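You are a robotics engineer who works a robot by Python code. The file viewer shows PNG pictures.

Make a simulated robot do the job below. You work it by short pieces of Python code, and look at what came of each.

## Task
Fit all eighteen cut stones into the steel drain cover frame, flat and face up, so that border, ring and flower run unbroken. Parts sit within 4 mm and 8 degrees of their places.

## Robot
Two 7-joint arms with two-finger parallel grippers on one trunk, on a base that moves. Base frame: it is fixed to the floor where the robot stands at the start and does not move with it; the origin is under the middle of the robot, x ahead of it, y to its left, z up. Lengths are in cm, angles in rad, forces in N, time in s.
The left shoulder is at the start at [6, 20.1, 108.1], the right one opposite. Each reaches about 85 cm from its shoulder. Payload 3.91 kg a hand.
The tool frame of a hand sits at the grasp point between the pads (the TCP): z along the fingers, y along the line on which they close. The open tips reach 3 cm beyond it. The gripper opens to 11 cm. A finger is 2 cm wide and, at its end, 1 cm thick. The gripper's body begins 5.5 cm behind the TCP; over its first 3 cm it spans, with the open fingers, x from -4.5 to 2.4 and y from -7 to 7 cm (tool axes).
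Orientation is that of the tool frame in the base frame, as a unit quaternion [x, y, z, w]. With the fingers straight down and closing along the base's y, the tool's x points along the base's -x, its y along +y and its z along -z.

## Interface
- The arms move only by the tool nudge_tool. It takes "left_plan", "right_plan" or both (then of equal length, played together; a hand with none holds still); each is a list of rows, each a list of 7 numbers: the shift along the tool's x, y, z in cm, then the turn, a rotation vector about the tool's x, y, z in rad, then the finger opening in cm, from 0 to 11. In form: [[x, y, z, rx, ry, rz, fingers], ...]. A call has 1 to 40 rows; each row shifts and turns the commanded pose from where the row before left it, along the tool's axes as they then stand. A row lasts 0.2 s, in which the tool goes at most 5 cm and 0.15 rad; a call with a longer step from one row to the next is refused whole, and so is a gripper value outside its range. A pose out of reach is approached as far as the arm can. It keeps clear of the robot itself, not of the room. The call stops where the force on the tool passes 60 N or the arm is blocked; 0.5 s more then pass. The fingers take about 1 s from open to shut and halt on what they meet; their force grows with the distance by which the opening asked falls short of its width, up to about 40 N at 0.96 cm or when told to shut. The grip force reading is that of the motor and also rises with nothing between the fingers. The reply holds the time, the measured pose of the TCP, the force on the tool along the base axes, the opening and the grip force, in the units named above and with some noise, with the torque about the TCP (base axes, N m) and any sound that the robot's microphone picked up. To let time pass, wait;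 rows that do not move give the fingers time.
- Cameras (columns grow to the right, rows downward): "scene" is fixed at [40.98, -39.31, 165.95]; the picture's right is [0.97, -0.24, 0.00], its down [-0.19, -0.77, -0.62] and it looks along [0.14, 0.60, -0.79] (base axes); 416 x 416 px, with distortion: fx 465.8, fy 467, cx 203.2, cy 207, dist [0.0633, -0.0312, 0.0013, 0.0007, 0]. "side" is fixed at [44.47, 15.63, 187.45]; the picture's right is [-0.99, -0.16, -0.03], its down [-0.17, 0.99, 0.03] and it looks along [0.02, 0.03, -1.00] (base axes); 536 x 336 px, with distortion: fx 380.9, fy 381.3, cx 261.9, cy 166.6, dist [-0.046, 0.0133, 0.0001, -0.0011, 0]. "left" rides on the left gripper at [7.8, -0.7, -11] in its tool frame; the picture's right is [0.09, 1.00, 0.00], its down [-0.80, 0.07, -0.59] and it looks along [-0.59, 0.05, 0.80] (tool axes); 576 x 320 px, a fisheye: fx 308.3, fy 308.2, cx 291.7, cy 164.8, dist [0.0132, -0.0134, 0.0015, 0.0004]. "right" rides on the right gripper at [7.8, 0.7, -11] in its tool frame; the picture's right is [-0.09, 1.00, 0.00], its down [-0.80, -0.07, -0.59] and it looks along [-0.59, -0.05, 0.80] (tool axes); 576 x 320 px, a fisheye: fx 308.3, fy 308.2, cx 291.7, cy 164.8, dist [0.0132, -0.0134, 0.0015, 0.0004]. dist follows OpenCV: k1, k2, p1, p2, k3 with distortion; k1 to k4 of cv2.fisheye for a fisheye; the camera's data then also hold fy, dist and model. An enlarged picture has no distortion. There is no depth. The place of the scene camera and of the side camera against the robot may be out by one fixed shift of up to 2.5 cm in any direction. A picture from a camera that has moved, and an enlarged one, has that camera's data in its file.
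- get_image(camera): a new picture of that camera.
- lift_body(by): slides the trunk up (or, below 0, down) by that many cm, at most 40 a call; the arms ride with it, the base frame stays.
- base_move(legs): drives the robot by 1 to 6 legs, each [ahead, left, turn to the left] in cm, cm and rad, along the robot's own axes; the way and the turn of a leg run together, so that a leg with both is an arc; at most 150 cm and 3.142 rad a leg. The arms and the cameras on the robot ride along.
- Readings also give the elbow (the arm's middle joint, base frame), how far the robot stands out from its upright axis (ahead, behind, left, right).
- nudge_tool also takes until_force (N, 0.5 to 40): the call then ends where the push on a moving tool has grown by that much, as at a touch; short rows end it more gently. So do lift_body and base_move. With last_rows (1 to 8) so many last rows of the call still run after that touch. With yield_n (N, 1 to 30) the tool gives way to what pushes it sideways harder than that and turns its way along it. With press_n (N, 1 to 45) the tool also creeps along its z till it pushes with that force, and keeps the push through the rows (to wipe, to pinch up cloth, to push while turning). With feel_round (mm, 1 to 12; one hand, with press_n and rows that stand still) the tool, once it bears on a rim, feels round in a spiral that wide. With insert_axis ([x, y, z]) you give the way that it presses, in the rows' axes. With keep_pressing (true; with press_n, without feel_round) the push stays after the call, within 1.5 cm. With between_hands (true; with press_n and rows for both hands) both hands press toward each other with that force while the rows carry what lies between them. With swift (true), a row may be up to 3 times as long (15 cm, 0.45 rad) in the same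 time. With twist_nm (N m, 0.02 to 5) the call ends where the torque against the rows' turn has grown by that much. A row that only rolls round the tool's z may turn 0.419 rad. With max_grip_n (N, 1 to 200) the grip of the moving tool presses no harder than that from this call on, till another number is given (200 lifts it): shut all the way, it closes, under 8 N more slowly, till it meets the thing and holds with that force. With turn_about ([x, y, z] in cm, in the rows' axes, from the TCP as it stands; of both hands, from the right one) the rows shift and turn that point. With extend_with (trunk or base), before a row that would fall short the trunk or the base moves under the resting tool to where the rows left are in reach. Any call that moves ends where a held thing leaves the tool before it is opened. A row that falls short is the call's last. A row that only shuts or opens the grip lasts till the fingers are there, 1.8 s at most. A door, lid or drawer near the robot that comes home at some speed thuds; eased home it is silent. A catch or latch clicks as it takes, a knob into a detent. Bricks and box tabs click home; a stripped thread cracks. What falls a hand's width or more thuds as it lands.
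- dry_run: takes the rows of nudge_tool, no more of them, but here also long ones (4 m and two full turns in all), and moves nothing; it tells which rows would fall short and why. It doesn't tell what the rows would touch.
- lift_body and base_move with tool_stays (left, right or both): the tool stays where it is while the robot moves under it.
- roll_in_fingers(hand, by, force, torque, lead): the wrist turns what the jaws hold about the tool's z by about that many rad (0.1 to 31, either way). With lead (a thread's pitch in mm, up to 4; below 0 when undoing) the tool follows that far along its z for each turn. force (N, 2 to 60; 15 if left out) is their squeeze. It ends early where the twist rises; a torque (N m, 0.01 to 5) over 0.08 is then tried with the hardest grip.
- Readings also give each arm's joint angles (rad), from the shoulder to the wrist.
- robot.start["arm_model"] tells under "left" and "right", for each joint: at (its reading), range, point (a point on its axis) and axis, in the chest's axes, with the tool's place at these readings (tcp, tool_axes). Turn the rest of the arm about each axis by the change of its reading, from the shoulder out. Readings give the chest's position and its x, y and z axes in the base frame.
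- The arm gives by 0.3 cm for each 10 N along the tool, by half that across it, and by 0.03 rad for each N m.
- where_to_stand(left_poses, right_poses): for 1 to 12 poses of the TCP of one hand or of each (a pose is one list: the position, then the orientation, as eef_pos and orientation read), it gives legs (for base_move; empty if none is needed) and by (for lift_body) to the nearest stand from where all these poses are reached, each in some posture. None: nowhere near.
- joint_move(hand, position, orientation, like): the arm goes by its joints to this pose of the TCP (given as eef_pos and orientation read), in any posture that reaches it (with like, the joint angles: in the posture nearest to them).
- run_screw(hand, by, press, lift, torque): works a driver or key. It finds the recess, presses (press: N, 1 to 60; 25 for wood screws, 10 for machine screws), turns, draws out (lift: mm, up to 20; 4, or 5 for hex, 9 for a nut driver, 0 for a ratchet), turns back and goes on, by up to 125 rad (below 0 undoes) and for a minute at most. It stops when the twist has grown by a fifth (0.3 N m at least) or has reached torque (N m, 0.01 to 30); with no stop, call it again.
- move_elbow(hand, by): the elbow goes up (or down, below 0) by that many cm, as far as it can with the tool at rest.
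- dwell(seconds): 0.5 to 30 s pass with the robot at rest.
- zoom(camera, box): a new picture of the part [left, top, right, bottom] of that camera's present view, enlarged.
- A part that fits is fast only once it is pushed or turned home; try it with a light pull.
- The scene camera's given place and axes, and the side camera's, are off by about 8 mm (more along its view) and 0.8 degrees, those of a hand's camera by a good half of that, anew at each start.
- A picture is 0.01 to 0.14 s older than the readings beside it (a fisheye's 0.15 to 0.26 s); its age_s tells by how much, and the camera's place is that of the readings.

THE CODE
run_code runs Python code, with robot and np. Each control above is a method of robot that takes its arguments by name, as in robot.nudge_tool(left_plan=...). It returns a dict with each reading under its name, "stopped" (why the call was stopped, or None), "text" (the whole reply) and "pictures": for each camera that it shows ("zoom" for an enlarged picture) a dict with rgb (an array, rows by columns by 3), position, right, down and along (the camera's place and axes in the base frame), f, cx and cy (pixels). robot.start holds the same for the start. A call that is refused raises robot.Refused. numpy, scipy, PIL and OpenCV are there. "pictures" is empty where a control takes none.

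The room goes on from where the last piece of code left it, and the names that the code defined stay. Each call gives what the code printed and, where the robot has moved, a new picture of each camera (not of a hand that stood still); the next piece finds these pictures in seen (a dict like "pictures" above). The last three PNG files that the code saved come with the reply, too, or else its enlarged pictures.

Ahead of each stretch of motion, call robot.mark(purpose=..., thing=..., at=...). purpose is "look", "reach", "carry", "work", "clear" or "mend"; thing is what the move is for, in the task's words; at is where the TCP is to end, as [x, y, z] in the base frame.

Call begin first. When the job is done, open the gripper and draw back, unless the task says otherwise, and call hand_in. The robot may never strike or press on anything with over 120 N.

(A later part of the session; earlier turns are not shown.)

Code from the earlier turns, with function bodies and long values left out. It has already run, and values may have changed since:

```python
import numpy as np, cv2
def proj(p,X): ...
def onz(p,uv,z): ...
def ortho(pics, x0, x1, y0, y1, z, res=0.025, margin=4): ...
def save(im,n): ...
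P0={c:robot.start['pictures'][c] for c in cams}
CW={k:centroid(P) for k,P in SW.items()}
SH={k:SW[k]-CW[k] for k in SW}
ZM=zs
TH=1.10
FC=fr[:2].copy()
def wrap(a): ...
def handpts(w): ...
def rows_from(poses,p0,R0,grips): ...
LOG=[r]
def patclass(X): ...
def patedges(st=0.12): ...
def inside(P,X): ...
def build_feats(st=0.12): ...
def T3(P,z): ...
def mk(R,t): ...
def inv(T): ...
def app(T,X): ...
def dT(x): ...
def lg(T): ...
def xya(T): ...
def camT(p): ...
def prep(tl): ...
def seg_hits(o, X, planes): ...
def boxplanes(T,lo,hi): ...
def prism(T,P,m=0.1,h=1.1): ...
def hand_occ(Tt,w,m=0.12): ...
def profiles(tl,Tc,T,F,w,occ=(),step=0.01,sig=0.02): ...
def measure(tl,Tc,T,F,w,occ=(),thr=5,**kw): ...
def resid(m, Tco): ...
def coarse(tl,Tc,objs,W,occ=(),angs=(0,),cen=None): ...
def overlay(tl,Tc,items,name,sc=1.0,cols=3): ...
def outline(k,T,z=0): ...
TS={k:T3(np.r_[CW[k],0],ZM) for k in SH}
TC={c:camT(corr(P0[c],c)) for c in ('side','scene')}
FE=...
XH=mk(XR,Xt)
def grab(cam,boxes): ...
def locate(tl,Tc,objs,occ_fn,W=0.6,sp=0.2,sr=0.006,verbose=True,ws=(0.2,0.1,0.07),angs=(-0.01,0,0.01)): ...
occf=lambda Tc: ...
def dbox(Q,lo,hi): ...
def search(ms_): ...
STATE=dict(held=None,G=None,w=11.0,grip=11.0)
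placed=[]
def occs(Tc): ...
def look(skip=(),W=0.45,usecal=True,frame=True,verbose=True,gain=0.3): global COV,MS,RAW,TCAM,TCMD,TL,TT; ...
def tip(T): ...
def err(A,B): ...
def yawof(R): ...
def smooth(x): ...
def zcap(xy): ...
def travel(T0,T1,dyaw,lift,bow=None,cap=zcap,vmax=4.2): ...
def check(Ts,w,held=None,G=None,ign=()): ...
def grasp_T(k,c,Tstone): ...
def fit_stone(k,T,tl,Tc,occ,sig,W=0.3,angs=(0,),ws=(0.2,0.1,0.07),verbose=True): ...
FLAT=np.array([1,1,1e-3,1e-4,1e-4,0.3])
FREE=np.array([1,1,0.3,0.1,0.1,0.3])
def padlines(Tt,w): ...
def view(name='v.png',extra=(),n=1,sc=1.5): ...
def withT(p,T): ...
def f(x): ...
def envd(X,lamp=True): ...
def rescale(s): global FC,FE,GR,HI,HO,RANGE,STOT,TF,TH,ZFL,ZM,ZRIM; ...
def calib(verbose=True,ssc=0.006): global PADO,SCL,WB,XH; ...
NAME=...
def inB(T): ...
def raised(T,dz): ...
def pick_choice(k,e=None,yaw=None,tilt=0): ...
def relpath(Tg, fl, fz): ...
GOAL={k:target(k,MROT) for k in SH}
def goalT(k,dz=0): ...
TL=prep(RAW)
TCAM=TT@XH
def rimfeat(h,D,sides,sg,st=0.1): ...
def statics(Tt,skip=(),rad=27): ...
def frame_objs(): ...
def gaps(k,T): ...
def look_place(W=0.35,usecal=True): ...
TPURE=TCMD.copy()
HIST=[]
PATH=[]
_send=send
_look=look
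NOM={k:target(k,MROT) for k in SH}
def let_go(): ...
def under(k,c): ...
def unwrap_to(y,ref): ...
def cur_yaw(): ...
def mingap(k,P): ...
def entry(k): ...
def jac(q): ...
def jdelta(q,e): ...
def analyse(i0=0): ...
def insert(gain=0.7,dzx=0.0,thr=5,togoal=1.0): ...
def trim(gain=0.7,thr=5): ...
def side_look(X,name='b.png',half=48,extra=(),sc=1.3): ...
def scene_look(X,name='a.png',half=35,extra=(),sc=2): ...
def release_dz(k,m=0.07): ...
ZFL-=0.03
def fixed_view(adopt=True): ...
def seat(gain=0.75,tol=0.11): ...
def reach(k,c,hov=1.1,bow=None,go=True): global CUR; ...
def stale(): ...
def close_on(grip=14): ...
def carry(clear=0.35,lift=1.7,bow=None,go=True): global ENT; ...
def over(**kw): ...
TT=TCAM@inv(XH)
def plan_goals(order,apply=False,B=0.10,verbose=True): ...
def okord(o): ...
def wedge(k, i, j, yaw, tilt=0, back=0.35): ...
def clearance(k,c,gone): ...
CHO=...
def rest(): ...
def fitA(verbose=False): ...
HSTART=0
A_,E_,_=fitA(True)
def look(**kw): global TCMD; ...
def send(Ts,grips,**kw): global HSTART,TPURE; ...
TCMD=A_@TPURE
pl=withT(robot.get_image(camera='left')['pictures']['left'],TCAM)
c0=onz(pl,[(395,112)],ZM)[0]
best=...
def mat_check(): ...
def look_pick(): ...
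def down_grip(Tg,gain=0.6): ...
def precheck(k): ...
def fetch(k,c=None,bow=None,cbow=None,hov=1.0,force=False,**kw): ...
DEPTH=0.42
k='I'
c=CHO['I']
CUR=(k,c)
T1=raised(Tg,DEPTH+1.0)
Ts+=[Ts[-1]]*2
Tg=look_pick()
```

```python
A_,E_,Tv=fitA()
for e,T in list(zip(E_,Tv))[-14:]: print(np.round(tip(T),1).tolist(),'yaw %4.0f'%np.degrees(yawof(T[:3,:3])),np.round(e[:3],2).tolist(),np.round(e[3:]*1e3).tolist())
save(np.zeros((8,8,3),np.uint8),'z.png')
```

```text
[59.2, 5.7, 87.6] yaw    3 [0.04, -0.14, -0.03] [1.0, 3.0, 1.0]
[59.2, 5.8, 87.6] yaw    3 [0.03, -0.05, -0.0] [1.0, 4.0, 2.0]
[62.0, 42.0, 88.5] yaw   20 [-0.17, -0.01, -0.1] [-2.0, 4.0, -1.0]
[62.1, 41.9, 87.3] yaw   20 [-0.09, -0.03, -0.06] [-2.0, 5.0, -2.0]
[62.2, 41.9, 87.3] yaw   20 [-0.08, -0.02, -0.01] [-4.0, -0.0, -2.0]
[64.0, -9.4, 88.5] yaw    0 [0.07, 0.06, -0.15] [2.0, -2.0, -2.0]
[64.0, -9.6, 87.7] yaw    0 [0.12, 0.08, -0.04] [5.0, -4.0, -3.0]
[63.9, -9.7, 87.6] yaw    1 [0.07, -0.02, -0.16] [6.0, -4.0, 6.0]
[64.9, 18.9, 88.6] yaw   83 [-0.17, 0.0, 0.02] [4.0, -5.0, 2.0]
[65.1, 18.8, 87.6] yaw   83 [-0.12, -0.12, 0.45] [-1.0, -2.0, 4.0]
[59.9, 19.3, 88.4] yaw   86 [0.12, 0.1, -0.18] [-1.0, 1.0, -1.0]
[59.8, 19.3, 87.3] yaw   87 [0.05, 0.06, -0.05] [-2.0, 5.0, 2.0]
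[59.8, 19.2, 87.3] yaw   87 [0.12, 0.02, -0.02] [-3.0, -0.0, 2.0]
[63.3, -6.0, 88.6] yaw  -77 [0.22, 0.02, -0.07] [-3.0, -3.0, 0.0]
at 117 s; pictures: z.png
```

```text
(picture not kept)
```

```python
def refit():
    global TCMD
    A,E,_=fitA(); w=0.85**np.arange(len(E))[::-1]; b=(np.clip(E[:,:3],-0.2,0.2)*w[:,None]).sum(0)/(w.sum()+2)
    TCMD=mk(np.eye(3),b)@A@TPURE
def look(**kw):
    global TCMD
    kw['gain']=0; T=_look(**kw); HIST.append(dict(n=len(PATH),TT=T.copy(),TC=TCAM.copy(),pure=TPURE.copy(),r=LOG[-1],sd=np.sqrt(np.diag(COV))))
    if len(HIST)-HSTART>=3: refit()
    else: TCMD=TCMD@dT(lg(inv(TCMD)@T)/(1+len(HIST)-HSTART))
    return T
refit()
if seat(0.8): fetch('Q')
view(sc=0.8)
```

```text
t=117.9 rows=6 w=5.07 gf=11.9 F= [-0.2, 0.1, -0.8] q [-0.35, 0.69, 0.51, 1.1, -0.56, 1.68, -0.53] chest z 80.1 
locate n=1115/1182 mad=0.008 coarse [0.08 0.02 0.  ] sd [0.014 0.017 0.006]
 vision-reading [-0.07, 0.008, 0.016, -0.0, 0.003, -0.0]  vision-cmd [0.008, 0.041, 0.006, 0.005, 0.003, 0.005]
  stone I n=198/209 mad=0.005 d= [-0.003, -0.001, 0.002, -0.001, -0.002, -0.0] sd [0.004, 0.008, 0.015, 0.004, 0.005, 0.003]
 off goal [-0.141, 0.035, 0.276] above floor 0.549 tilt [0.006, -0.009] tip-top 0.232 gaps {'P': 0.15, 'H': 0.26, 'L': 0.33, 'F': 0.31}
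 t=118.5 rows=2 w=5.07 gf=11.7 F= [-0.3, 0.0, 0.1] q [-0.35, 0.69, 0.52, 1.11, -0.56, 1.67, -0.54] chest z 80.1 
locate n=1114/1165 mad=0.007 coarse [ 0.16 -0.05  0.  ] sd [0.014 0.016 0.006]
 vision-reading [-0.078, -0.018, -0.131, 0.002, 0.004, 0.001]  vision-cmd [0.018, 0.073, -0.101, 0.003, 0.002, 0.0]
  stone I n=208/209 mad=0.005 d= [0.0, -0.001, -0.0, 0.001, 0.001, -0.001] sd [0.004, 0.008, 0.015, 0.003, 0.005, 0.003]
 off goal [-0.042, 0.05, -0.161] above floor 0.414 tilt [0.001, -0.001] tip-top 0.101 gaps {'P': 0.09, 'H': 0.16, 'L': 0.26, 'F': 0.33}
 t=119.3 rows=1 w=5.68 gf=0.0 F= [0.9, -0.4, -1.6] q [-0.35, 0.69, 0.52, 1.11, -0.56, 1.68, -0.54] chest z 80.1 
locate n=1160/1244 mad=0.007 coarse [ 0.01 -0.14  0.  ] sd [0.013 0.016 0.006]
 vision-reading [-0.017, 0.091, -0.089, -0.0, 0.002, -0.001]  vision-cmd [0.047, 0.028, -0.057, 0.001, 0.002, -0.002]
  stone I n=233/233 mad=0.005 d= [0.034, -0.053, 0.008, -0.0, -0.003, -0.004] sd [0.003, 0.011, 0.02, 0.004, 0.005, 0.003]
 SET I off goal [-0.007, -0.008, -0.334] dz 0.008 tilt [0.003, 0.001] moved [0.035, -0.058, -0.003] {'P': 0.13, 'H': 0.14, 'L': 0.19, 'F': 0.27}
 precheck Q [0.99, 0.41]
 check wall 13.4 shelf 3.9 drawer 9.1 jlim 0.30 ikerr -0.00 stones 1.00 Q q_end [0.27, -0.12, 0.27, 1.71, -0.32, 1.55, -1.13]
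 t=123.1 rows=16 w=4.93 gf=0.1 F= [-1.0, 1.1, 0.3] q [0.23, -0.13, 0.24, 1.73, -0.32, 1.54, -1.13] chest z 80.1 
locate n=641/657 mad=0.008 coarse [0.12 0.06 0.  ] sd [0.009 0.012 0.01 ]
 vision-reading [-0.056, -0.07, -0.018, -0.0, 0.001, -0.0]  vision-cmd [-0.163, -0.118, -0.132, -0.003, -0.006, 0.001]
  stone Q n=143/148 mad=0.005 d= [0.006, -0.02, -0.0, 0.0, 0.0, 0.0] sd [0.004, 0.003, 0.001, 0.0, 0.0, 0.003]
 to grasp [0.168, 0.098, -1.288, 0.003, 0.006, -0.0]
 overhead changes {}
 t=124.2 rows=5 w=4.93 gf=0.0 F= [0.0, -0.5, 0.0] q [0.24, -0.12, 0.23, 1.75, -0.32, 1.51, -1.13] chest z 80.1 
 at grasp [0.008, -0.057, -0.092, 0.0, -0.003, -0.001]
 t=125.7 rows=1 w=3.93 gf=11.4 F= [-0.3, -0.1, -0.3] q [0.24, -0.12, 0.23, 1.76, -0.32, 1.5, -1.13] chest z 80.1 
  stone Q n=109/118 mad=0.005 d= [0.04, -0.062, 0.002, 0.011, 0.004, 0.009] sd [0.013, 0.017, 0.028, 0.005, 0.007, 0.005]
 depth 0.323  stone w 4.04
 entry offset [ 0.16 -0.09] gap 0.24 (at goal 0.09)
 check wall 13.3 shelf 11.8 drawer 18.1 jlim 0.39 ikerr -0.00 stones 0.77 R q_end [-0.04, 0.13, 0.61, 1.7, -0.35, 1.55, 0.98]
 yaw -65>17 rows 21
 t=130.1 rows=21 w=3.93 gf=11.7 F= [0.4, -0.5, -0.5] q [-0.06, 0.13, 0.58, 1.7, -0.35, 1.54, 0.97] chest z 80.1 
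locate n=1107/1276 mad=0.010 coarse [-0.02  0.04  0.  ] sd [0.01  0.009 0.004]
 vision-reading [0.054, -0.058, -0.039, 0.0, 0.001, 0.0]  vision-cmd [0.165, 0.079, -0.177, -0.004, 0.004, -0.002]
  stone Q n=75/118 mad=0.005 d= [0.004, -0.003, -0.001, 0.007, 0.008, -0.002] sd [0.01, 0.013, 0.02, 0.008, 0.008, 0.006]
 off goal [0.328, -0.019, -0.18] above floor 1.292 tilt [0.012, 0.011] tip-top 0.963 gaps {'left': 0.15, 'near': 0.38}
off entry [ 0.171  0.076 -0.18 ] dz 0.38 slip [-0.002 -0.004 -0.001  0.007  0.008 -0.002]
at 130 s; pictures: scene, left, side, v.png
```

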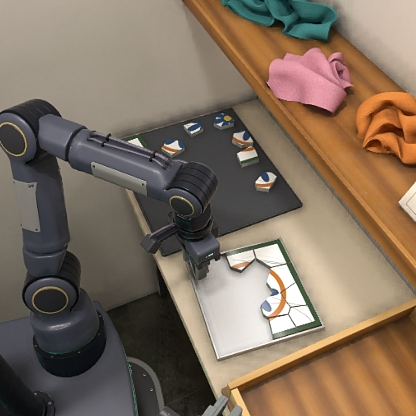

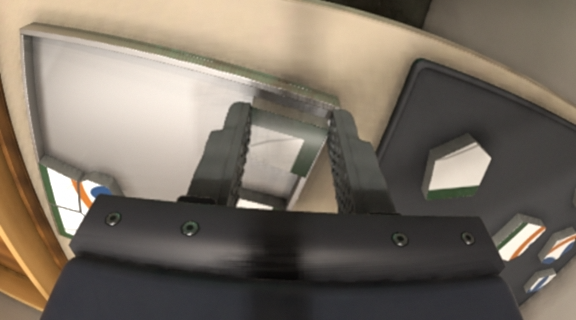

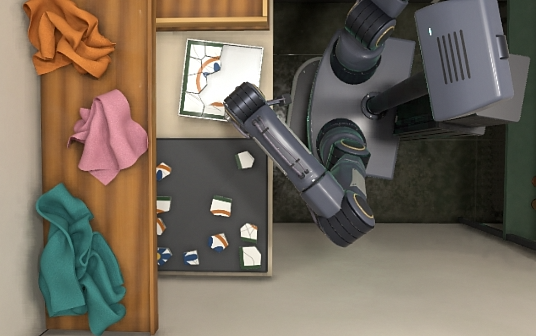

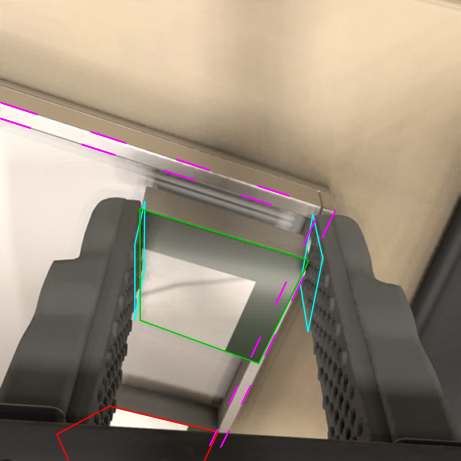

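```python
ok=seat(0.55)
CHO['C']=wedge('C',1,3,90,-4,back=0.6)
precheck('C'); reach('C',CHO['C'],hov=0.7,go=False)
view(sc=0.8)
```

```text
t=131.5 rows=6 w=3.93 gf=11.4 F= [2.4, 0.6, 1.1] q [-0.07, 0.12, 0.58, 1.73, -0.36, 1.52, 0.99] chest z 80.1 
locate n=997/1229 mad=0.010 coarse [ 0.02 -0.04  0.  ] sd [0.01  0.009 0.004]
 vision-reading [-0.007, -0.012, -0.005, 0.001, 0.004, -0.001]  vision-cmd [0.046, 0.037, 0.078, 0.0, -0.0, 0.005]
  stone Q n=72/118 mad=0.003 d= [-0.002, 0.003, 0.001, 0.002, 0.004, -0.002] sd [0.011, 0.013, 0.02, 0.007, 0.008, 0.006]
 off goal [-0.024, 0.013, 0.129] above floor 0.621 tilt [0.002, 0.002] tip-top 0.274 gaps {'left': 0.1, 'near': 0.05}
 t=132.1 rows=2 w=3.93 gf=11.7 F= [2.3, 0.3, -0.3] q [-0.07, 0.12, 0.58, 1.74, -0.36, 1.51, 0.99] chest z 80.1 
locate n=988/1248 mad=0.010 coarse [-0.11  0.01  0.  ] sd [0.01  0.008 0.004]
 vision-reading [-0.015, 0.124, 0.133, -0.001, 0.001, 0.0]  vision-cmd [0.027, 0.037, 0.062, -0.001, 0.001, 0.006]
  stone Q n=73/118 mad=0.003 d= [-0.002, 0.001, 0.002, -0.001, 0.002, -0.001] sd [0.011, 0.013, 0.02, 0.008, 0.008, 0.006]
 off goal [-0.025, 0.012, 0.046] above floor 0.473 tilt [0.002, 0.004] tip-top 0.125 gaps {'left': 0.1, 'near': 0.05}
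 t=132.7 rows=1 w=4.56 gf=0.0 F= [0.4, 0.5, -0.5] q [-0.07, 0.12, 0.58, 1.74, -0.36, 1.51, 1.0] chest z 80.1 
locate n=1008/1271 mad=0.011 coarse [-0.08 -0.02  0.  ] sd [0.009 0.008 0.004]
 vision-reading [0.084, 0.02, -0.015, -0.0, 0.001, -0.0]  vision-cmd [0.0, -0.08, -0.061, 0.001, 0.001, 0.006]
  stone Q n=82/148 mad=0.002 d= [0.098, -0.076, 0.149, 0.042, 0.004, 0.003] sd [0.025, 0.044, 0.066, 0.012, 0.014, 0.006]
 SET Q off goal [0.175, -0.024, 0.329] dz 0.149 tilt [0.042, -0.002] moved [0.2, -0.036, 0.005] {'left': 0.14, 'near': 0.25}
 precheck C [0.64, 1.0]
 check wall 13.3 shelf 1.5 drawer 18.6 jlim 0.20 ikerr -0.01 stones 0.65 C q_end [0.25, 0.63, 0.18, 0.67, -0.4, 1.8, 1.37]
at 133 s; pictures: scene, left, side, v.png
```

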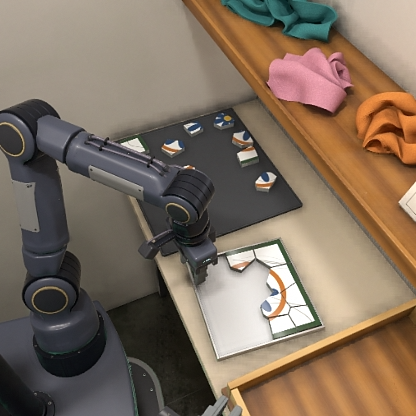

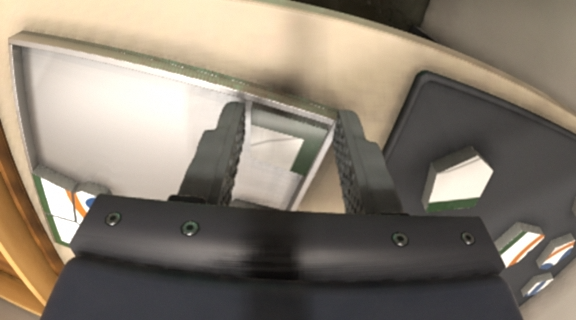

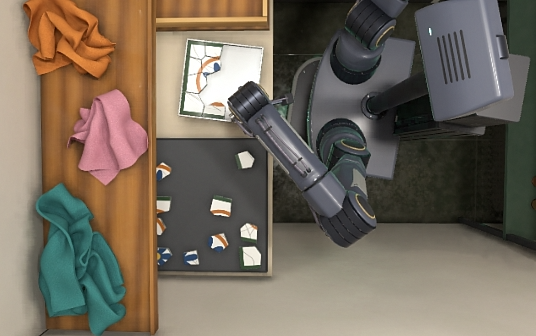

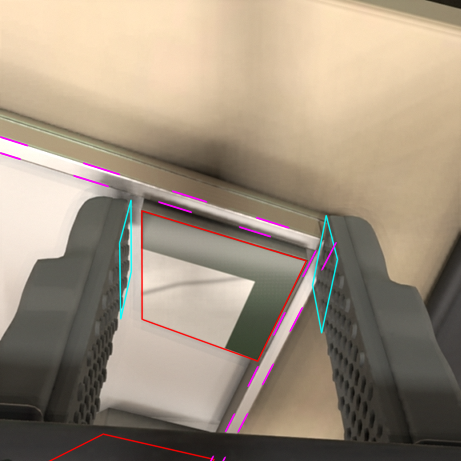

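```python
p=withT(P0['scene'],TC['scene']); uv=proj(p,TS['Q'][:3,3])[0].astype(int).tolist(); tl=prep(grab('scene',[(uv[0]-35,uv[1]-35,uv[0]+35,uv[1]+35)]))
T,info=fit_stone('Q',goalT('Q'),tl,TC['scene'],hand_occ(TT,STATE['w']),FLAT,W=0.3); print(xya(T)-GOAL['Q'])
overlay(tl,TC['scene'],[(outline('Q',goalT('Q')),(255,0,0)),(outline('Q',goalT('Q'),-TH),(0,0,255))],'a.png',2)
side_look(TS['Q'][:3,3],extra=[(outline('Q',goalT('Q')),(255,0,0))])
```

```text
stone Q not seen
[0. 0. 0.]
at 133 s; pictures: a.png, b.png
```

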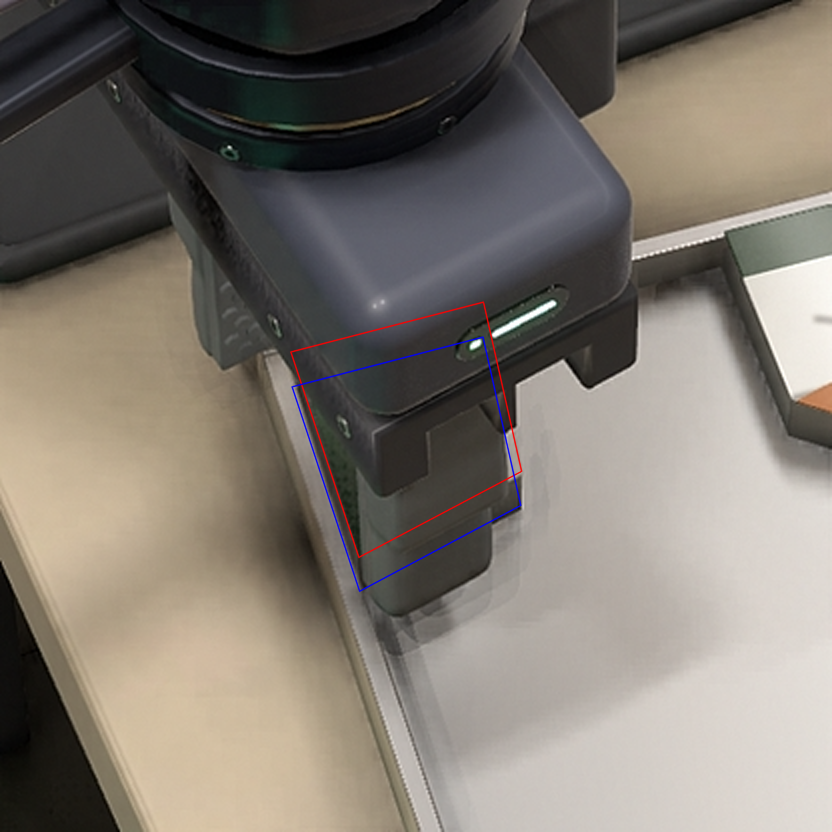

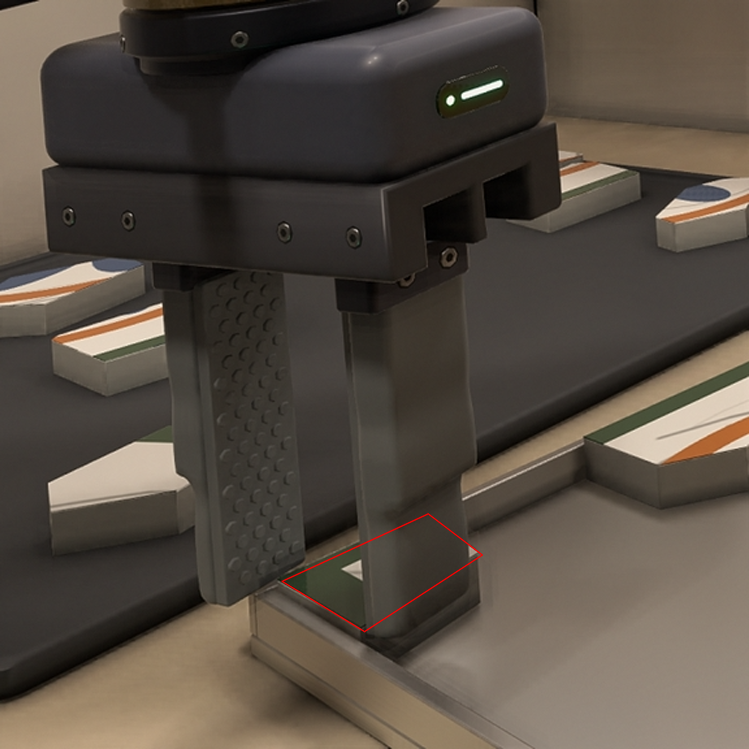

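```python
TS['Q']=goalT('Q')
def fixed_view(adopt=True):
    tl=prep(grab('side',[(175,30,264,86),(175,72,264,128),(182,50,271,106)])); out={}
    for k in placed:
        T,info=fit_stone(k,TS[k],tl,TC['side'],[],FLAT,W=0.24 if k==placed[-1] else 0,angs=(-.015,0,.015),ws=(0.12,0.07,0.06),verbose=False)
        if info and info['n']>0.75*info['nvis'] and info['mad']<0.015:
            e=xya(T)-xya(TS[k]); e[2]=np.degrees(wrap(e[2]))
            if np.abs(e/[0.025,0.025,0.35]).max()>1: out[k]=np.round(e,2).tolist()
            if adopt: TS[k]=T
        else: out[k]='hidden'
    k=placed[-1]; print(' overhead changes',out,'| last',k,np.round((xya(TS[k])-NOM[k])[:2],2),gaps(k,TS[k])); return tl
reach('C',CHO['C'],hov=0.7); Tg=look_pick(); fixed_view()
side_look(TT[:3,3]-TT[:3,2]*21,half=60,sc=1.2); view(sc=0.8)
```

```text
check wall 13.3 shelf 1.5 drawer 18.6 jlim 0.20 ikerr -0.01 stones 0.65 C q_end [0.25, 0.63, 0.18, 0.67, -0.4, 1.8, 1.37]
 t=136.4 rows=18 w=5.65 gf=0.0 F= [-0.2, 0.2, 0.0] q [0.27, 0.62, 0.22, 0.68, -0.41, 1.8, 1.37] chest z 80.03 
locate n=633/650 mad=0.008 coarse [0.06 0.03 0.  ] sd [0.012 0.014 0.012]
 vision-reading [0.015, -0.086, 0.079, 0.002, -0.0, -0.0]  vision-cmd [-0.179, 0.246, -0.142, -0.002, -0.003, -0.003]
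  stone C n=204/204 mad=0.005 d= [0.003, -0.025, 0.0, 0.0, 0.0, 0.0] sd [0.003, 0.002, 0.001, 0.0, 0.0, 0.002]
 to grasp [0.182, -0.271, -0.978, 0.002, 0.003, 0.003]
 overhead changes {'Q': 'hidden'} | last Q [-0.05  0.  ] {'left': 0.12, 'near': 0.07}
at 136 s; pictures: scene, left, side, b.png, v.png
```

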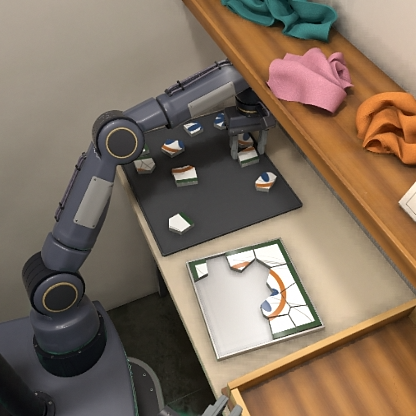

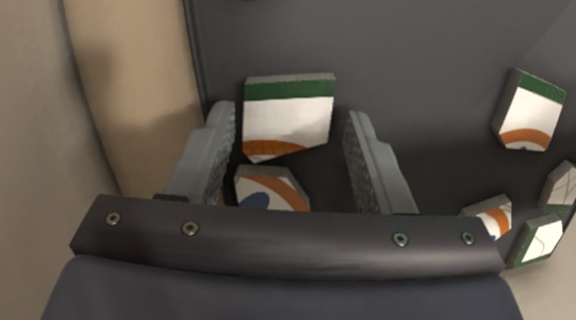

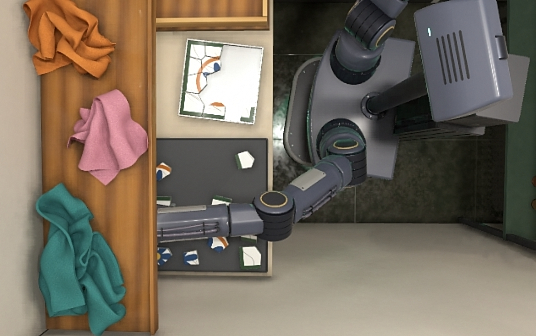

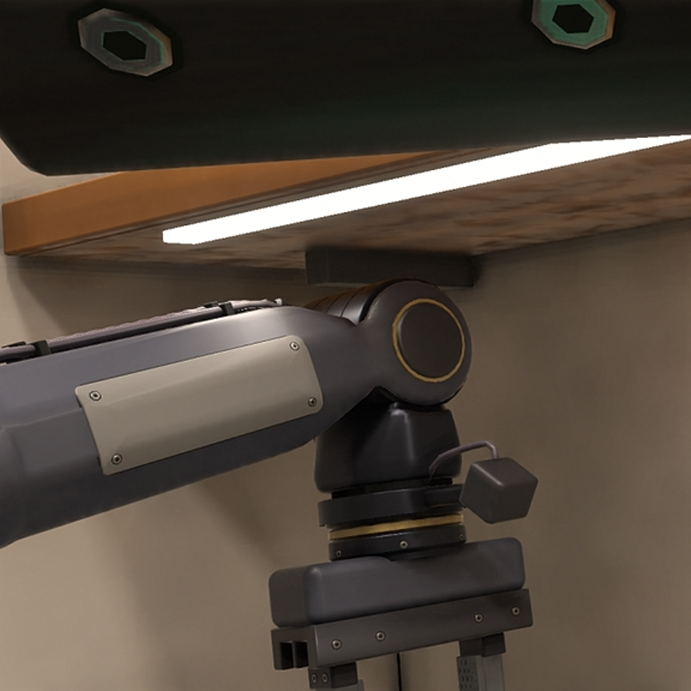

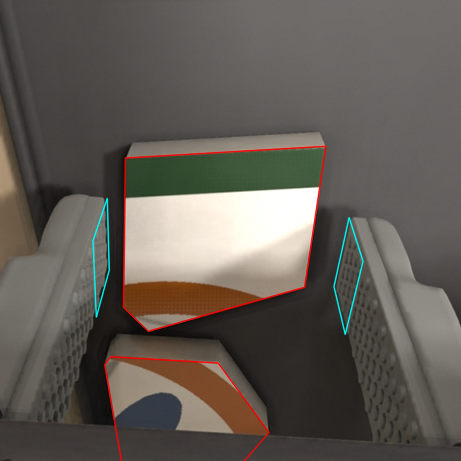

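```python
def frame_check(name='a.png',draw_=True):
    raw1=grab('side',[(175,30,264,86),(175,72,264,128),(182,50,271,106)]); raw2=grab('scene',[(x,y,x+80,y+80) for x in (180,250) for y in (230,285)])
    t1,t2=prep(raw1),prep(raw2)
    for k in placed:
        Ta,ia=fit_stone(k,TS[k],t1,TC['side'],[],FLAT,W=0.24,angs=(-.015,0,.015),ws=(0.12,0.07,0.06),verbose=False)
        Tb,ib=fit_stone(k,TS[k],t2,TC['scene'],[],FLAT,W=0.24,angs=(-.015,0,.015),ws=(0.12,0.07,0.06),verbose=False)
        f=lambda T,i:'%s n%.2f mad%.3f'%(np.round((xya(T)-NOM[k])*[1,1,0]+[0,0,np.degrees(wrap(xya(T)[2]-NOM[k][2]))],2).tolist(),i['n']/i['nvis'],i['mad']) if i else '-'
        print(k,'off nominal: overhead',f(Ta,ia),'| scene',f(Tb,ib))
    o=ortho([withT(p,TC['side']) for p in raw1],FC[0]-12,FC[0]+12,FC[1]-12,FC[1]+12,ZFL+TH,res=0.03)
    if draw_:
        for k in placed: P=outline(k,TS[k]); cv2.polylines(o,[np.round(np.c_[FC[1]+12-P[:,1],FC[0]+12-P[:,0]]/0.03*8).astype(np.int32)],True,(255,0,0),1,cv2.LINE_AA,3)
    save(o,name); return t1,t2
t1,t2=frame_check()
```

```text
P off nominal: overhead [-0.05, -0.0, -0.07] n1.00 mad0.006 | scene [-0.06, 0.03, -0.11] n1.00 mad0.005
M off nominal: overhead [0.09, 0.07, -0.09] n0.92 mad0.006 | scene [0.08, 0.1, -0.12] n1.00 mad0.007
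H off nominal: overhead [0.01, 0.03, 0.06] n0.97 mad0.005 | scene [0.01, 0.06, -0.02] n1.00 mad0.005
L off nominal: overhead [0.08, -0.02, 0.45] n0.89 mad0.005 | scene [0.07, 0.01, 0.35] n1.00 mad0.006
G off nominal: overhead [-0.02, 0.13, -0.19] n0.77 mad0.007 | scene [-0.03, 0.16, -0.14] n0.96 mad0.005
F off nominal: overhead [0.03, -0.12, 0.11] n0.96 mad0.006 | scene [0.02, -0.09, 0.13] n0.98 mad0.004
I off nominal: overhead [0.04, -0.01, -0.38] n1.00 mad0.006 | scene [0.04, 0.03, -0.35] n1.00 mad0.005
Q off nominal: overhead [0.02, -0.09, -0.8] n0.41 mad0.008 | scene [-0.01, -0.03, -0.99] n1.00 mad0.007
at 136 s; pictures: a.png
```

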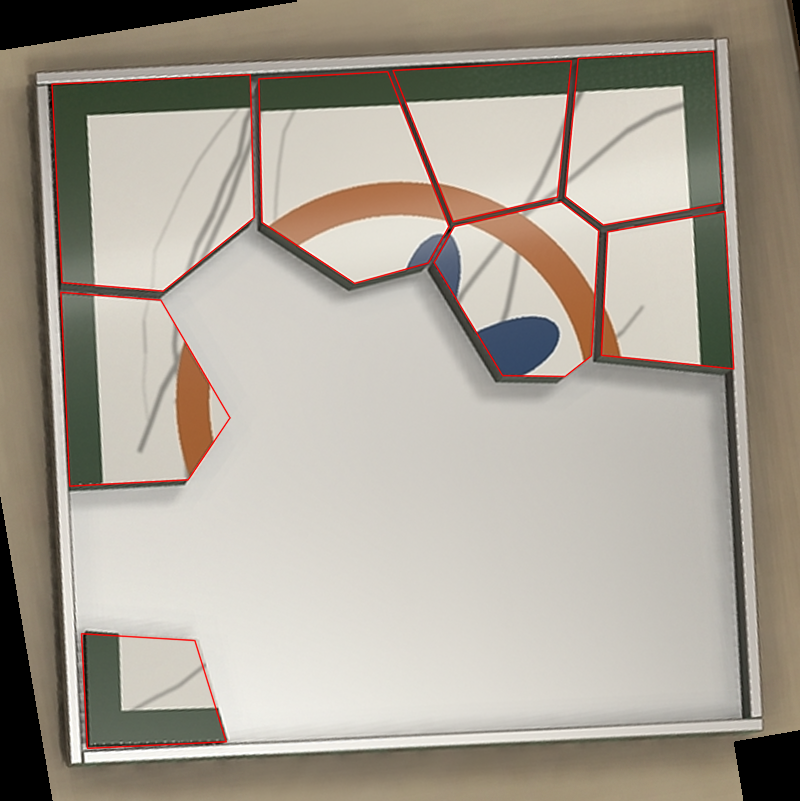

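```python
def fixed_view(adopt=True):
    t1=prep(grab('side',[(175,30,264,86),(175,72,264,128),(182,50,271,106)])); t2=prep(grab('scene',[(x,y,x+80,y+80) for x in (180,250) for y in (230,285)])); out={}
    for k in placed:
        c=[]
        for tl,cam,off in ((t1,'side',[0,0,0]),(t2,'scene',[-0.008,0.03,0])):
            T0=mk(np.eye(3),off)@TS[k]
            T,info=fit_stone(k,T0,tl,TC[cam],[],FLAT,W=0.24 if k==placed[-1] else 0,angs=(-.015,0,.015),ws=(0.12,0.07,0.06),verbose=False)
            if info and info['n']>0.75*len(FE[k]['P']) and info['mad']<0.015: c.append((xya(T)-off,(info['n']/len(FE[k]['P']))**6))
        if c:
            d=sum(np.r_[(p-xya(TS[k]))[:2],wrap(p[2]-xya(TS[k])[2])]*w for p,w in c)/sum(w for p,w in c); e=d*[1,1,180/np.pi]
            if np.abs(e/[0.03,0.03,0.4]).max()>1: out[k]=np.round(e,2).tolist()
            if adopt: TS[k]=T3(xya(TS[k])+d,ZFL+TH)
        else: out[k]='hidden'
    k=placed[-1]; print(' overhead changes',out,'| last',k,np.round((xya(TS[k])-NOM[k])[:2],2),gaps(k,TS[k]))
fixed_view(); plan_goals(rest(),apply=True); calib(); TT=TCAM@inv(XH); Tg=grasp_T('C',CHO['C'],TS['C'])
down_grip(Tg,0.7); carry(lift=0.9,go=False)
```

```text
overhead changes {'Q': [0.05, -0.06, -0.96]} | last Q [-0.   -0.06] {'left': 0.16, 'near': 0.08}
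CNDAJKEROB -9.33 C0.24 N0.21 D0.24 A0.24 J0.21 K0.23 E0.19 R0.15 O0.17 B0.19
{'C': [0.1, -0.0], 'N': [-0.0, -0.05], 'D': [0.02, -0.07], 'A': [0.01, -0.02], 'J': [0.02, -0.0], 'K': [-0.02, -0.09], 'E': [-0.0, -0.01], 'R': [-0.0, 0.04], 'O': [-0.05, -0.04], 'B': [-0.0, -0.0]}
calib X [0.0107, 0.0832, 0.0589, -0.0035, -0.0133, 0.0013] W [0.776, -0.267, -0.982, -0.003] pad 0.968 0.082 scale -0.0000 rms 0.62 n=36 sd [0.016 0.013 0.03  0.001]
 t=137.6 rows=5 w=5.65 gf=0.0 F= [0.3, -0.2, 0.5] q [0.27, 0.62, 0.22, 0.71, -0.41, 1.77, 1.4] chest z 80.03 
 at grasp [-0.081, 0.154, -0.105, 0.0, 0.002, -0.004]
 t=139.1 rows=1 w=4.62 gf=11.8 F= [-0.1, 0.4, 0.1] q [0.27, 0.62, 0.22, 0.7, -0.41, 1.78, 1.4] chest z 80.03 
  stone C n=156/156 mad=0.006 d= [0.041, 0.069, 0.004, 0.008, 0.0, -0.003] sd [0.008, 0.012, 0.025, 0.004, 0.006, 0.003]
 depth 0.310  stone w 4.70
 entry offset [-0.22  0.09] gap 0.24 (at goal 0.11)
 check wall 13.8 shelf 1.6 drawer 6.4 jlim 0.21 ikerr -0.01 stones 0.35 F q_end [-0.45, 0.61, 0.45, 1.21, -0.42, 1.59, 2.38]
 yaw 91>85 rows 22
at 139 s; pictures: scene, left, side, 636_zoom.png, 637_zoom.png, 638_zoom.png
```

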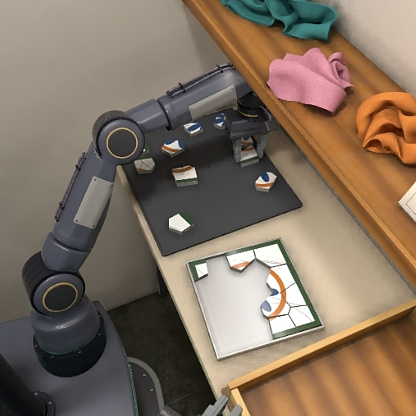

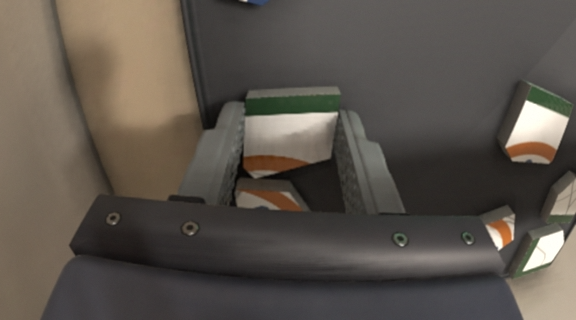

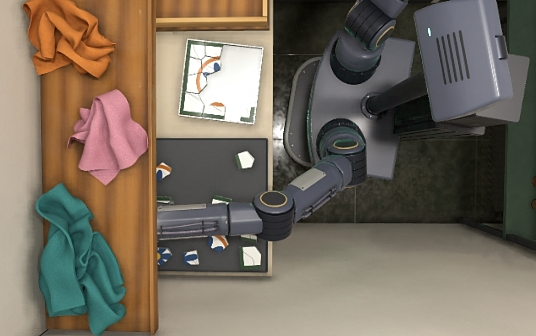

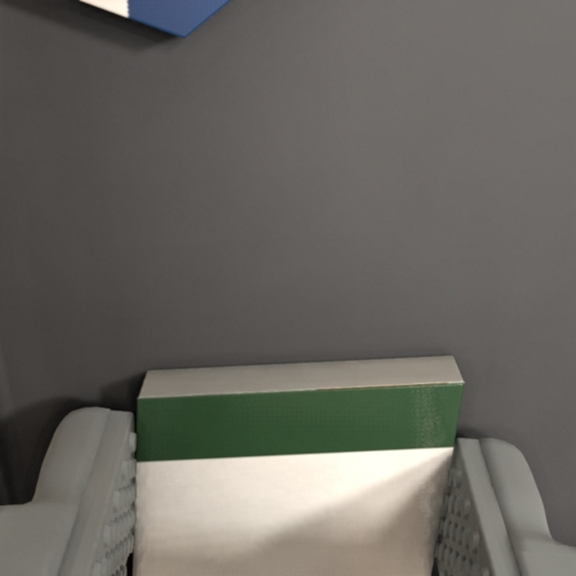

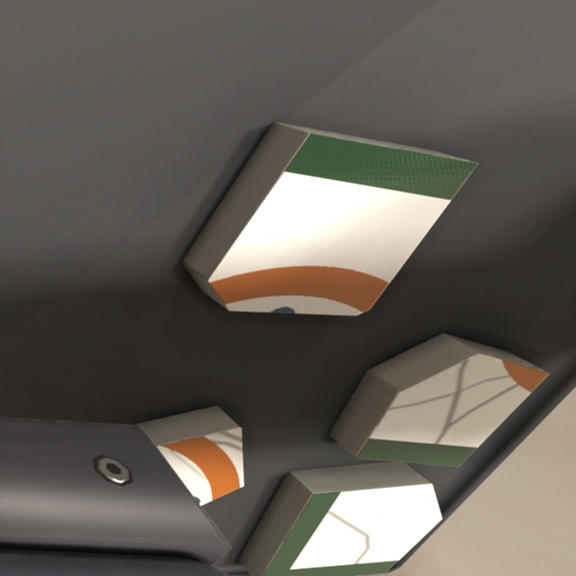

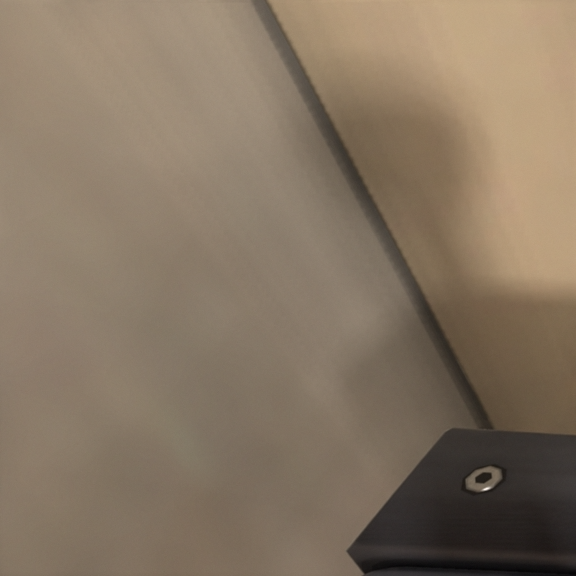

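```python
over(lift=0.9); view(sc=0.8)
```

```text
entry offset [-0.22  0.09] gap 0.24 (at goal 0.11)
 check wall 13.8 shelf 1.6 drawer 6.4 jlim 0.21 ikerr -0.01 stones 0.35 F q_end [-0.45, 0.61, 0.45, 1.21, -0.42, 1.59, 2.38]
 yaw 91>85 rows 22
 t=143.6 rows=22 w=4.62 gf=11.1 F= [0.2, 0.3, 0.0] q [-0.45, 0.61, 0.45, 1.21, -0.43, 1.59, 2.39] chest z 80.12 
locate n=804/816 mad=0.007 coarse [ 0.01 -0.05  0.  ] sd [0.027 0.033 0.007]
 vision-reading [0.011, 0.085, -0.083, -0.0, 0.001, 0.0]  vision-cmd [0.054, -0.111, -0.093, 0.003, 0.004, 0.005]
  stone C n=143/156 mad=0.009 d= [0.005, 0.002, -0.009, -0.004, 0.001, 0.002] sd [0.009, 0.009, 0.019, 0.004, 0.006, 0.003]
 off goal [-0.166, -0.018, 0.417] above floor 1.376 tilt [0.006, 0.001] tip-top 1.079 gaps {'F': 0.26, 'I': 0.26, 'right': 0.09}
off entry [ 0.057 -0.109  0.417] dz 0.56 slip [ 0.005  0.003 -0.009 -0.004  0.001  0.002]
at 144 s; pictures: scene, left, side, v.png
```

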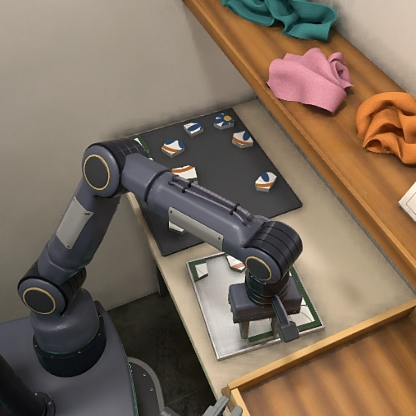

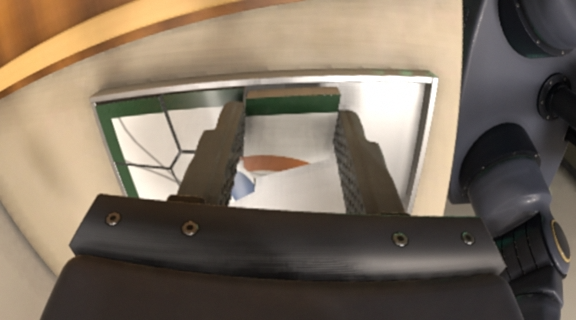

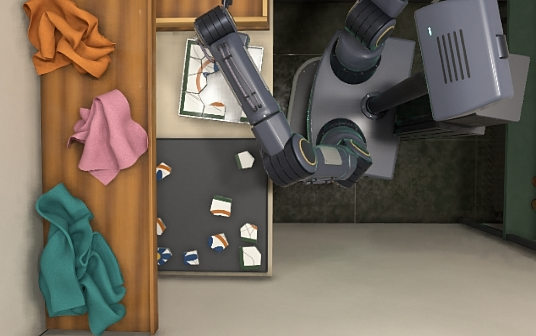

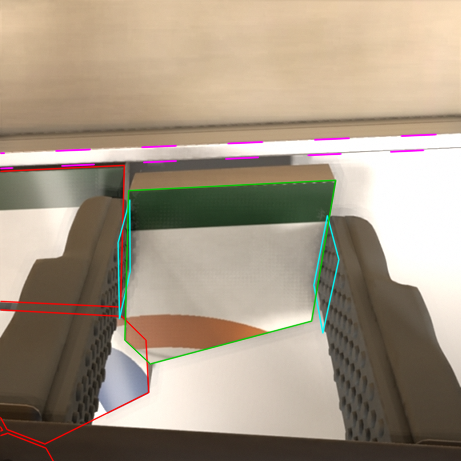

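```python
def down_grip(Tg,gain=0.55):
    k,c=CUR; w=STATE['grip']; assert not stale(),'stale picture'
    ez=err(TT,TCMD)[2]
    Ts=relpath(raised(Tg,0.55*ez),np.array([.7,1,1,1,1])*gain,[.3,.7,1,1,1]); r=send(Ts,[w]*5,until_force=6); assert not r['stopped']
    look(W=0.2,verbose=False); e=err(Tg,TT); print(' at grasp',np.round(e,3).tolist())
    assert -0.17<e[2]<0.2 and np.linalg.norm(e[:2])<0.3
    close_on()
def let_go():
    k,c=CUR; w=STATE['w']+0.65
    robot.mark(purpose='clear',thing=NAME[k],at=inB(raised(TCMD,1.5)))
    TS[k]=T3(xya(TT@STATE['G']),ZFL+TH); T0=TS[k].copy()
    send([TCMD]*2,[w]*2); STATE['held']=None; placed.append(k)
    look(skip=(k,),W=0.2,usecal=False,verbose=False)
    T,info=fit_stone(k,TS[k],TL,TCAM,occs(TCAM),FREE,W=0.3,angs=(-0.03,0,0.03),verbose=False)
    TS[k],info=fit_stone(k,T3(xya(T),ZFL+TH),TL,TCAM,occs(TCAM),FLAT,W=0,ws=(0.15,0.08,0.06),verbose=False)
    e=xya(TS[k])-GOAL[k]; e[2]=np.degrees(wrap(e[2])); print(' SET',k,'off goal',np.round(e,3).tolist(),'dz %.3f'%(T[2,3]-ZFL-TH),'tilt',np.round(T[:2,2],3).tolist(),'moved',np.round(xya(TS[k])-xya(T0),3).tolist(),gaps(k,TS[k]))
    return abs(T[2,3]-ZFL-TH)<0.12 and np.abs(T[:2,2]).max()<0.04
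def seat(gain=0.55,tol=0.11):
    k,c=CUR; T,e=insert(gain)
    for i in range(3):
        r=LOG[-1]; h=T[2,3]-ZFL-TH
        if r['stopped'] or h>release_dz(k)+0.35 or np.abs(T[:2,2]).max()>0.04 or np.linalg.norm(r['left_wrist_force'])>5: print('NOT RELEASED'); return False
        if (np.linalg.norm(e[:2])<tol and h<release_dz(k)+0.22 and h<0.85) or i==2: break
        T,e=trim(0.55)
    if np.linalg.norm(e[:2])>tol+0.04 or h>0.9: print('NOT RELEASED'); return False
    return let_go()
if seat(0.6): fetch('N')
view(sc=0.8)
```

```text
t=145.1 rows=6 w=4.62 gf=11.8 F= [-1.0, -0.1, 0.1] q [-0.45, 0.62, 0.45, 1.24, -0.43, 1.56, 2.38] chest z 80.12 
locate n=752/773 mad=0.007 coarse [ 0.08 -0.13  0.  ] sd [0.026 0.031 0.007]
 vision-reading [-0.061, 0.131, -0.01, 0.001, 0.002, -0.0]  vision-cmd [0.011, 0.039, -0.128, 0.0, 0.0, 0.001]
  stone C n=145/156 mad=0.007 d= [0.003, 0.002, -0.003, 0.001, -0.001, -0.001] sd [0.008, 0.009, 0.019, 0.004, 0.006, 0.003]
 off goal [-0.037, -0.05, -0.152] above floor 0.526 tilt [-0.003, 0.002] tip-top 0.232 gaps {'F': 0.13, 'I': 0.18, 'right': 0.07}
 t=146.1 rows=2 w=5.31 gf=0.1 F= [-0.2, -0.2, -0.5] q [-0.45, 0.62, 0.45, 1.24, -0.43, 1.56, 2.38] chest z 80.12 
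 SET C off goal [0.038, -0.057, -0.047] dz -0.050 tilt [-0.006, -0.01] moved [0.075, -0.007, 0.002] {'F': 0.08, 'I': 0.13, 'right': 0.06}
 precheck N [1.0, 0.4]
 check wall 2.4 shelf 7.3 drawer 6.5 jlim 0.38 ikerr -0.00 stones 0.96 N q_end [0.35, -0.09, -0.2, 1.51, -0.38, 1.52, 1.24]
 t=151.8 rows=23 w=6.68 gf=0.1 F= [-1.0, -1.0, -0.7] q [0.33, -0.08, -0.27, 1.48, -0.37, 1.51, 1.19] chest z 80.12 
locate n=430/430 mad=0.004 coarse [-0.   -0.06  0.  ] sd [0.016 0.024 0.022]
 vision-reading [0.003, 0.06, 0.011, 0.0, 0.0, -0.001]  vision-cmd [-0.489, 1.644, -0.226, -0.002, -0.004, 0.003]
  stone N n=251/251 mad=0.005 d= [-0.012, 0.006, -0.0, -0.0, -0.0, -0.002] sd [0.003, 0.003, 0.001, 0.0, 0.0, 0.001]
 to grasp [0.476, -1.638, -1.194, 0.002, 0.004, -0.005]
 overhead changes {} | last C [ 0.14 -0.08] {'F': 0.07, 'I': 0.14, 'right': 0.03}
 t=153.2 rows=5 w=6.68 gf=0.1 F= [-0.1, 0.2, -0.1] q [0.32, -0.09, -0.26, 1.53, -0.38, 1.48, 1.22] chest z 80.12 
 at grasp [0.121, -0.62, 0.067, 0.001, -0.002, 0.001]
Traceback (most recent call last):
  File "code84", line 28, in <module>
    if seat(0.6): fetch('N')
                  ~~~~~^^^^^
  File "code75", line 23, in fetch
    down_grip(Tg); over(bow=cbow,**kw)
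    ~~~~~~~~~^^^^
  File "code84", line 7, in down_grip
    assert -0.17<e[2]<0.2 and np.linalg.norm(e[:2])<0.3
           ^^^^^^^^^^^^^^^^^^^^^^^^^^^^^^^^^^^^^^^^^^^^
AssertionError
at 153 s; pictures: scene, left, side, 682_zoom.png, 683_zoom.png, 684_zoom.png
```

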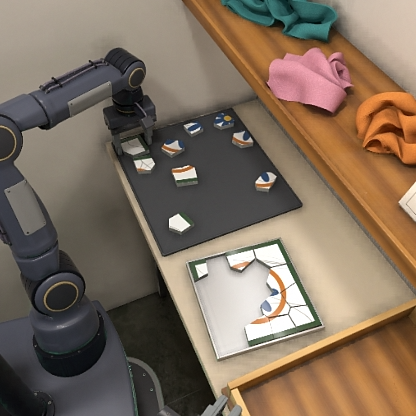

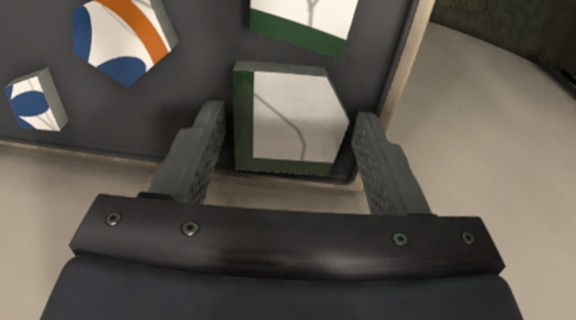

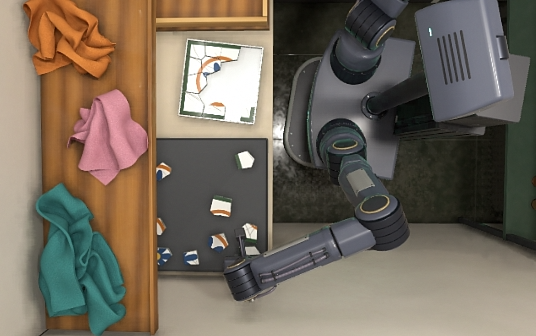

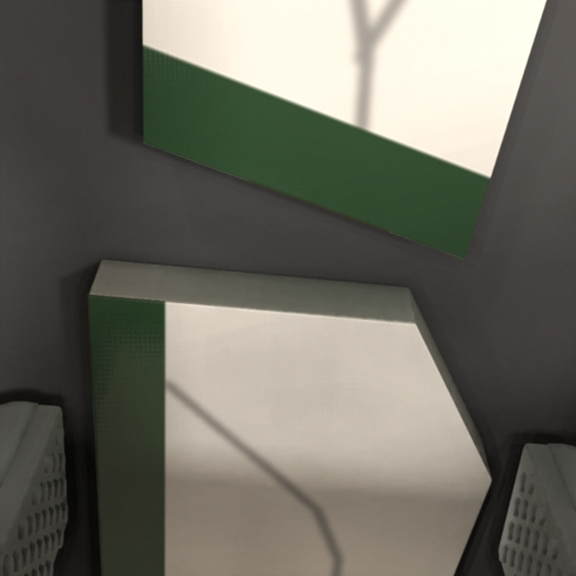

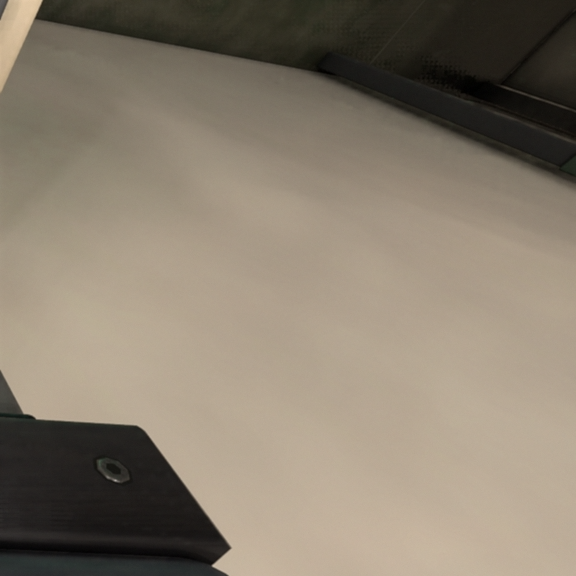

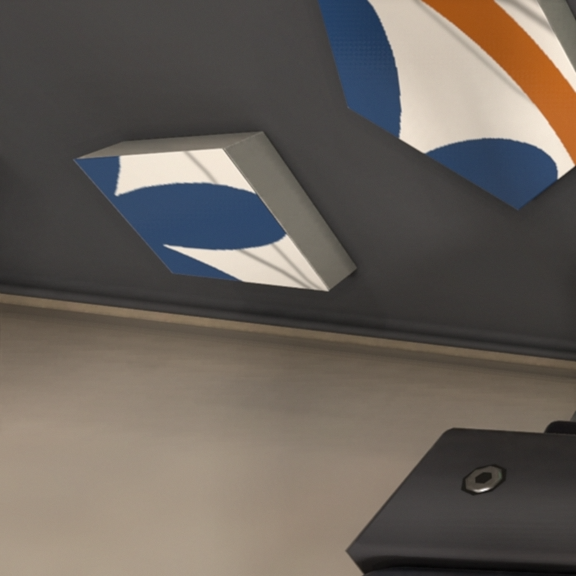

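```python
print(LOG[-2]['text']); print(np.round(np.array(rows_from([(T[:3,3],T[:3,:3]) for T in PATH[-2]],PATH[-3][-1][:3,3],PATH[-3][-1][:3,:3],[0]*40)),2)[:,:6])
for h in HIST[-5:]: print(np.round(err(h['TT'],h['pure']),3))
print([x.min() for x in envd(app(TT,handpts(6.7)))])
save(np.zeros((8,8,3),np.uint8),'z.png')
```

```text
time_s: 151.8
left_eef_pos: [44.64, 44.36, 90.49]
left_orientation: [0.788, -0.615, -0.025, -0.022]
left_wrist_force: [-1.0, -1.0, -0.7]
left_mean force: [0.07, -0.18, 0.01]
left_torque: [-0.01, -0.02, 0.01]
left_width: 6.68
left_finger_force: 0.1
left_joint angles: [0.33, -0.08, -0.271, 1.48, -0.367, 1.508, 1.187]
left_elbow: [19.45, 24.7, 112.07]
right_eef_pos: [46.72, -27.38, 106.01]
right_orientation: [-0.315, 0.826, 0.167, 0.436]
right_wrist_force: [-1.0, -0.1, 0.5]
right_mean force: [-0.04, 0.01, -0.09]
right_torque: [0.0, -0.01, -0.03]
right_width: 1.01
right_finger_force: 0.1
right_joint angles: [-0.869, -0.616, -0.262, 1.773, -0.246, 1.197, -0.262]
right_elbow: [10.49, -49.82, 100.66]
left joints allow a turn about the tool's z of: [4.189, -1.745]
trunk travel left (down, up): [-24.4, 34.6]
robot x, y, heading: [16.48, -6.01, 0.006]
stands out: [34.7, 28.7, 54.8, 51.5]
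chest position: [16.39, -6.1, 80.12]
chest axes: [[1.0, 0.0073, -0.0004], [-0.0073, 1.0, -0.0001], [0.0004, 0.0001, 1.0]]
[[ 0.02  0.   -0.29  0.    0.    0.  ]
 [ 0.04  0.   -0.43  0.   -0.   -0.  ]
 [ 0.02  0.   -0.24  0.   -0.   -0.  ]
 [-0.5   0.19 -0.08  0.   -0.   -0.  ]
 [-1.46  0.57 -0.64  0.   -0.   -0.01]
 [-2.41  0.93 -1.34  0.   -0.01 -0.01]
 [-3.52  1.23 -0.38  0.   -0.01 -0.02]
 [-4.45  1.45 -0.24  0.   -0.01 -0.02]
 [-4.61  1.38 -0.2   0.   -0.01 -0.02]
 [-4.65  1.27 -0.15  0.   -0.01 -0.02]
 [-4.68  1.15 -0.09  0.   -0.01 -0.02]
 [-4.71  1.03 -0.04 -0.   -0.01 -0.02]
 [-4.73  0.92  0.01 -0.   -0.01 -0.02]
 [-4.75  0.8   0.06 -0.   -0.01 -0.02]
 [-4.77  0.68  0.12 -0.   -0.01 -0.02]
 [-4.78  0.56  0.17 -0.   -0.01 -0.02]
 [-4.66  0.43  0.22 -0.   -0.01 -0.02]
 [-3.72  0.25  0.4  -0.   -0.01 -0.02]
 [-2.6   0.11  1.49 -0.   -0.01 -0.01]
 [-1.57  0.05  0.71 -0.   -0.   -0.01]
 [-0.53  0.01  0.09 -0.   -0.   -0.  ]
 [ 0.    0.    0.    0.   -0.   -0.  ]
 [ 0.    0.    0.    0.   -0.   -0.  ]]
[ 0.102  0.016 -0.097 -0.001  0.004  0.006]
[ 0.03   0.008 -0.135 -0.003  0.     0.002]
[ 0.101  0.012 -0.15  -0.004  0.001  0.002]
[ 0.59  -2.108 -0.342 -0.006 -0.004  0.005]
[ 0.52  -2.044 -0.473 -0.006  0.     0.001]
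[np.float64(1.8922757243301311), np.float64(18.829805419651247), np.float64(50.99592568534719)]
at 153 s; pictures: z.png
```

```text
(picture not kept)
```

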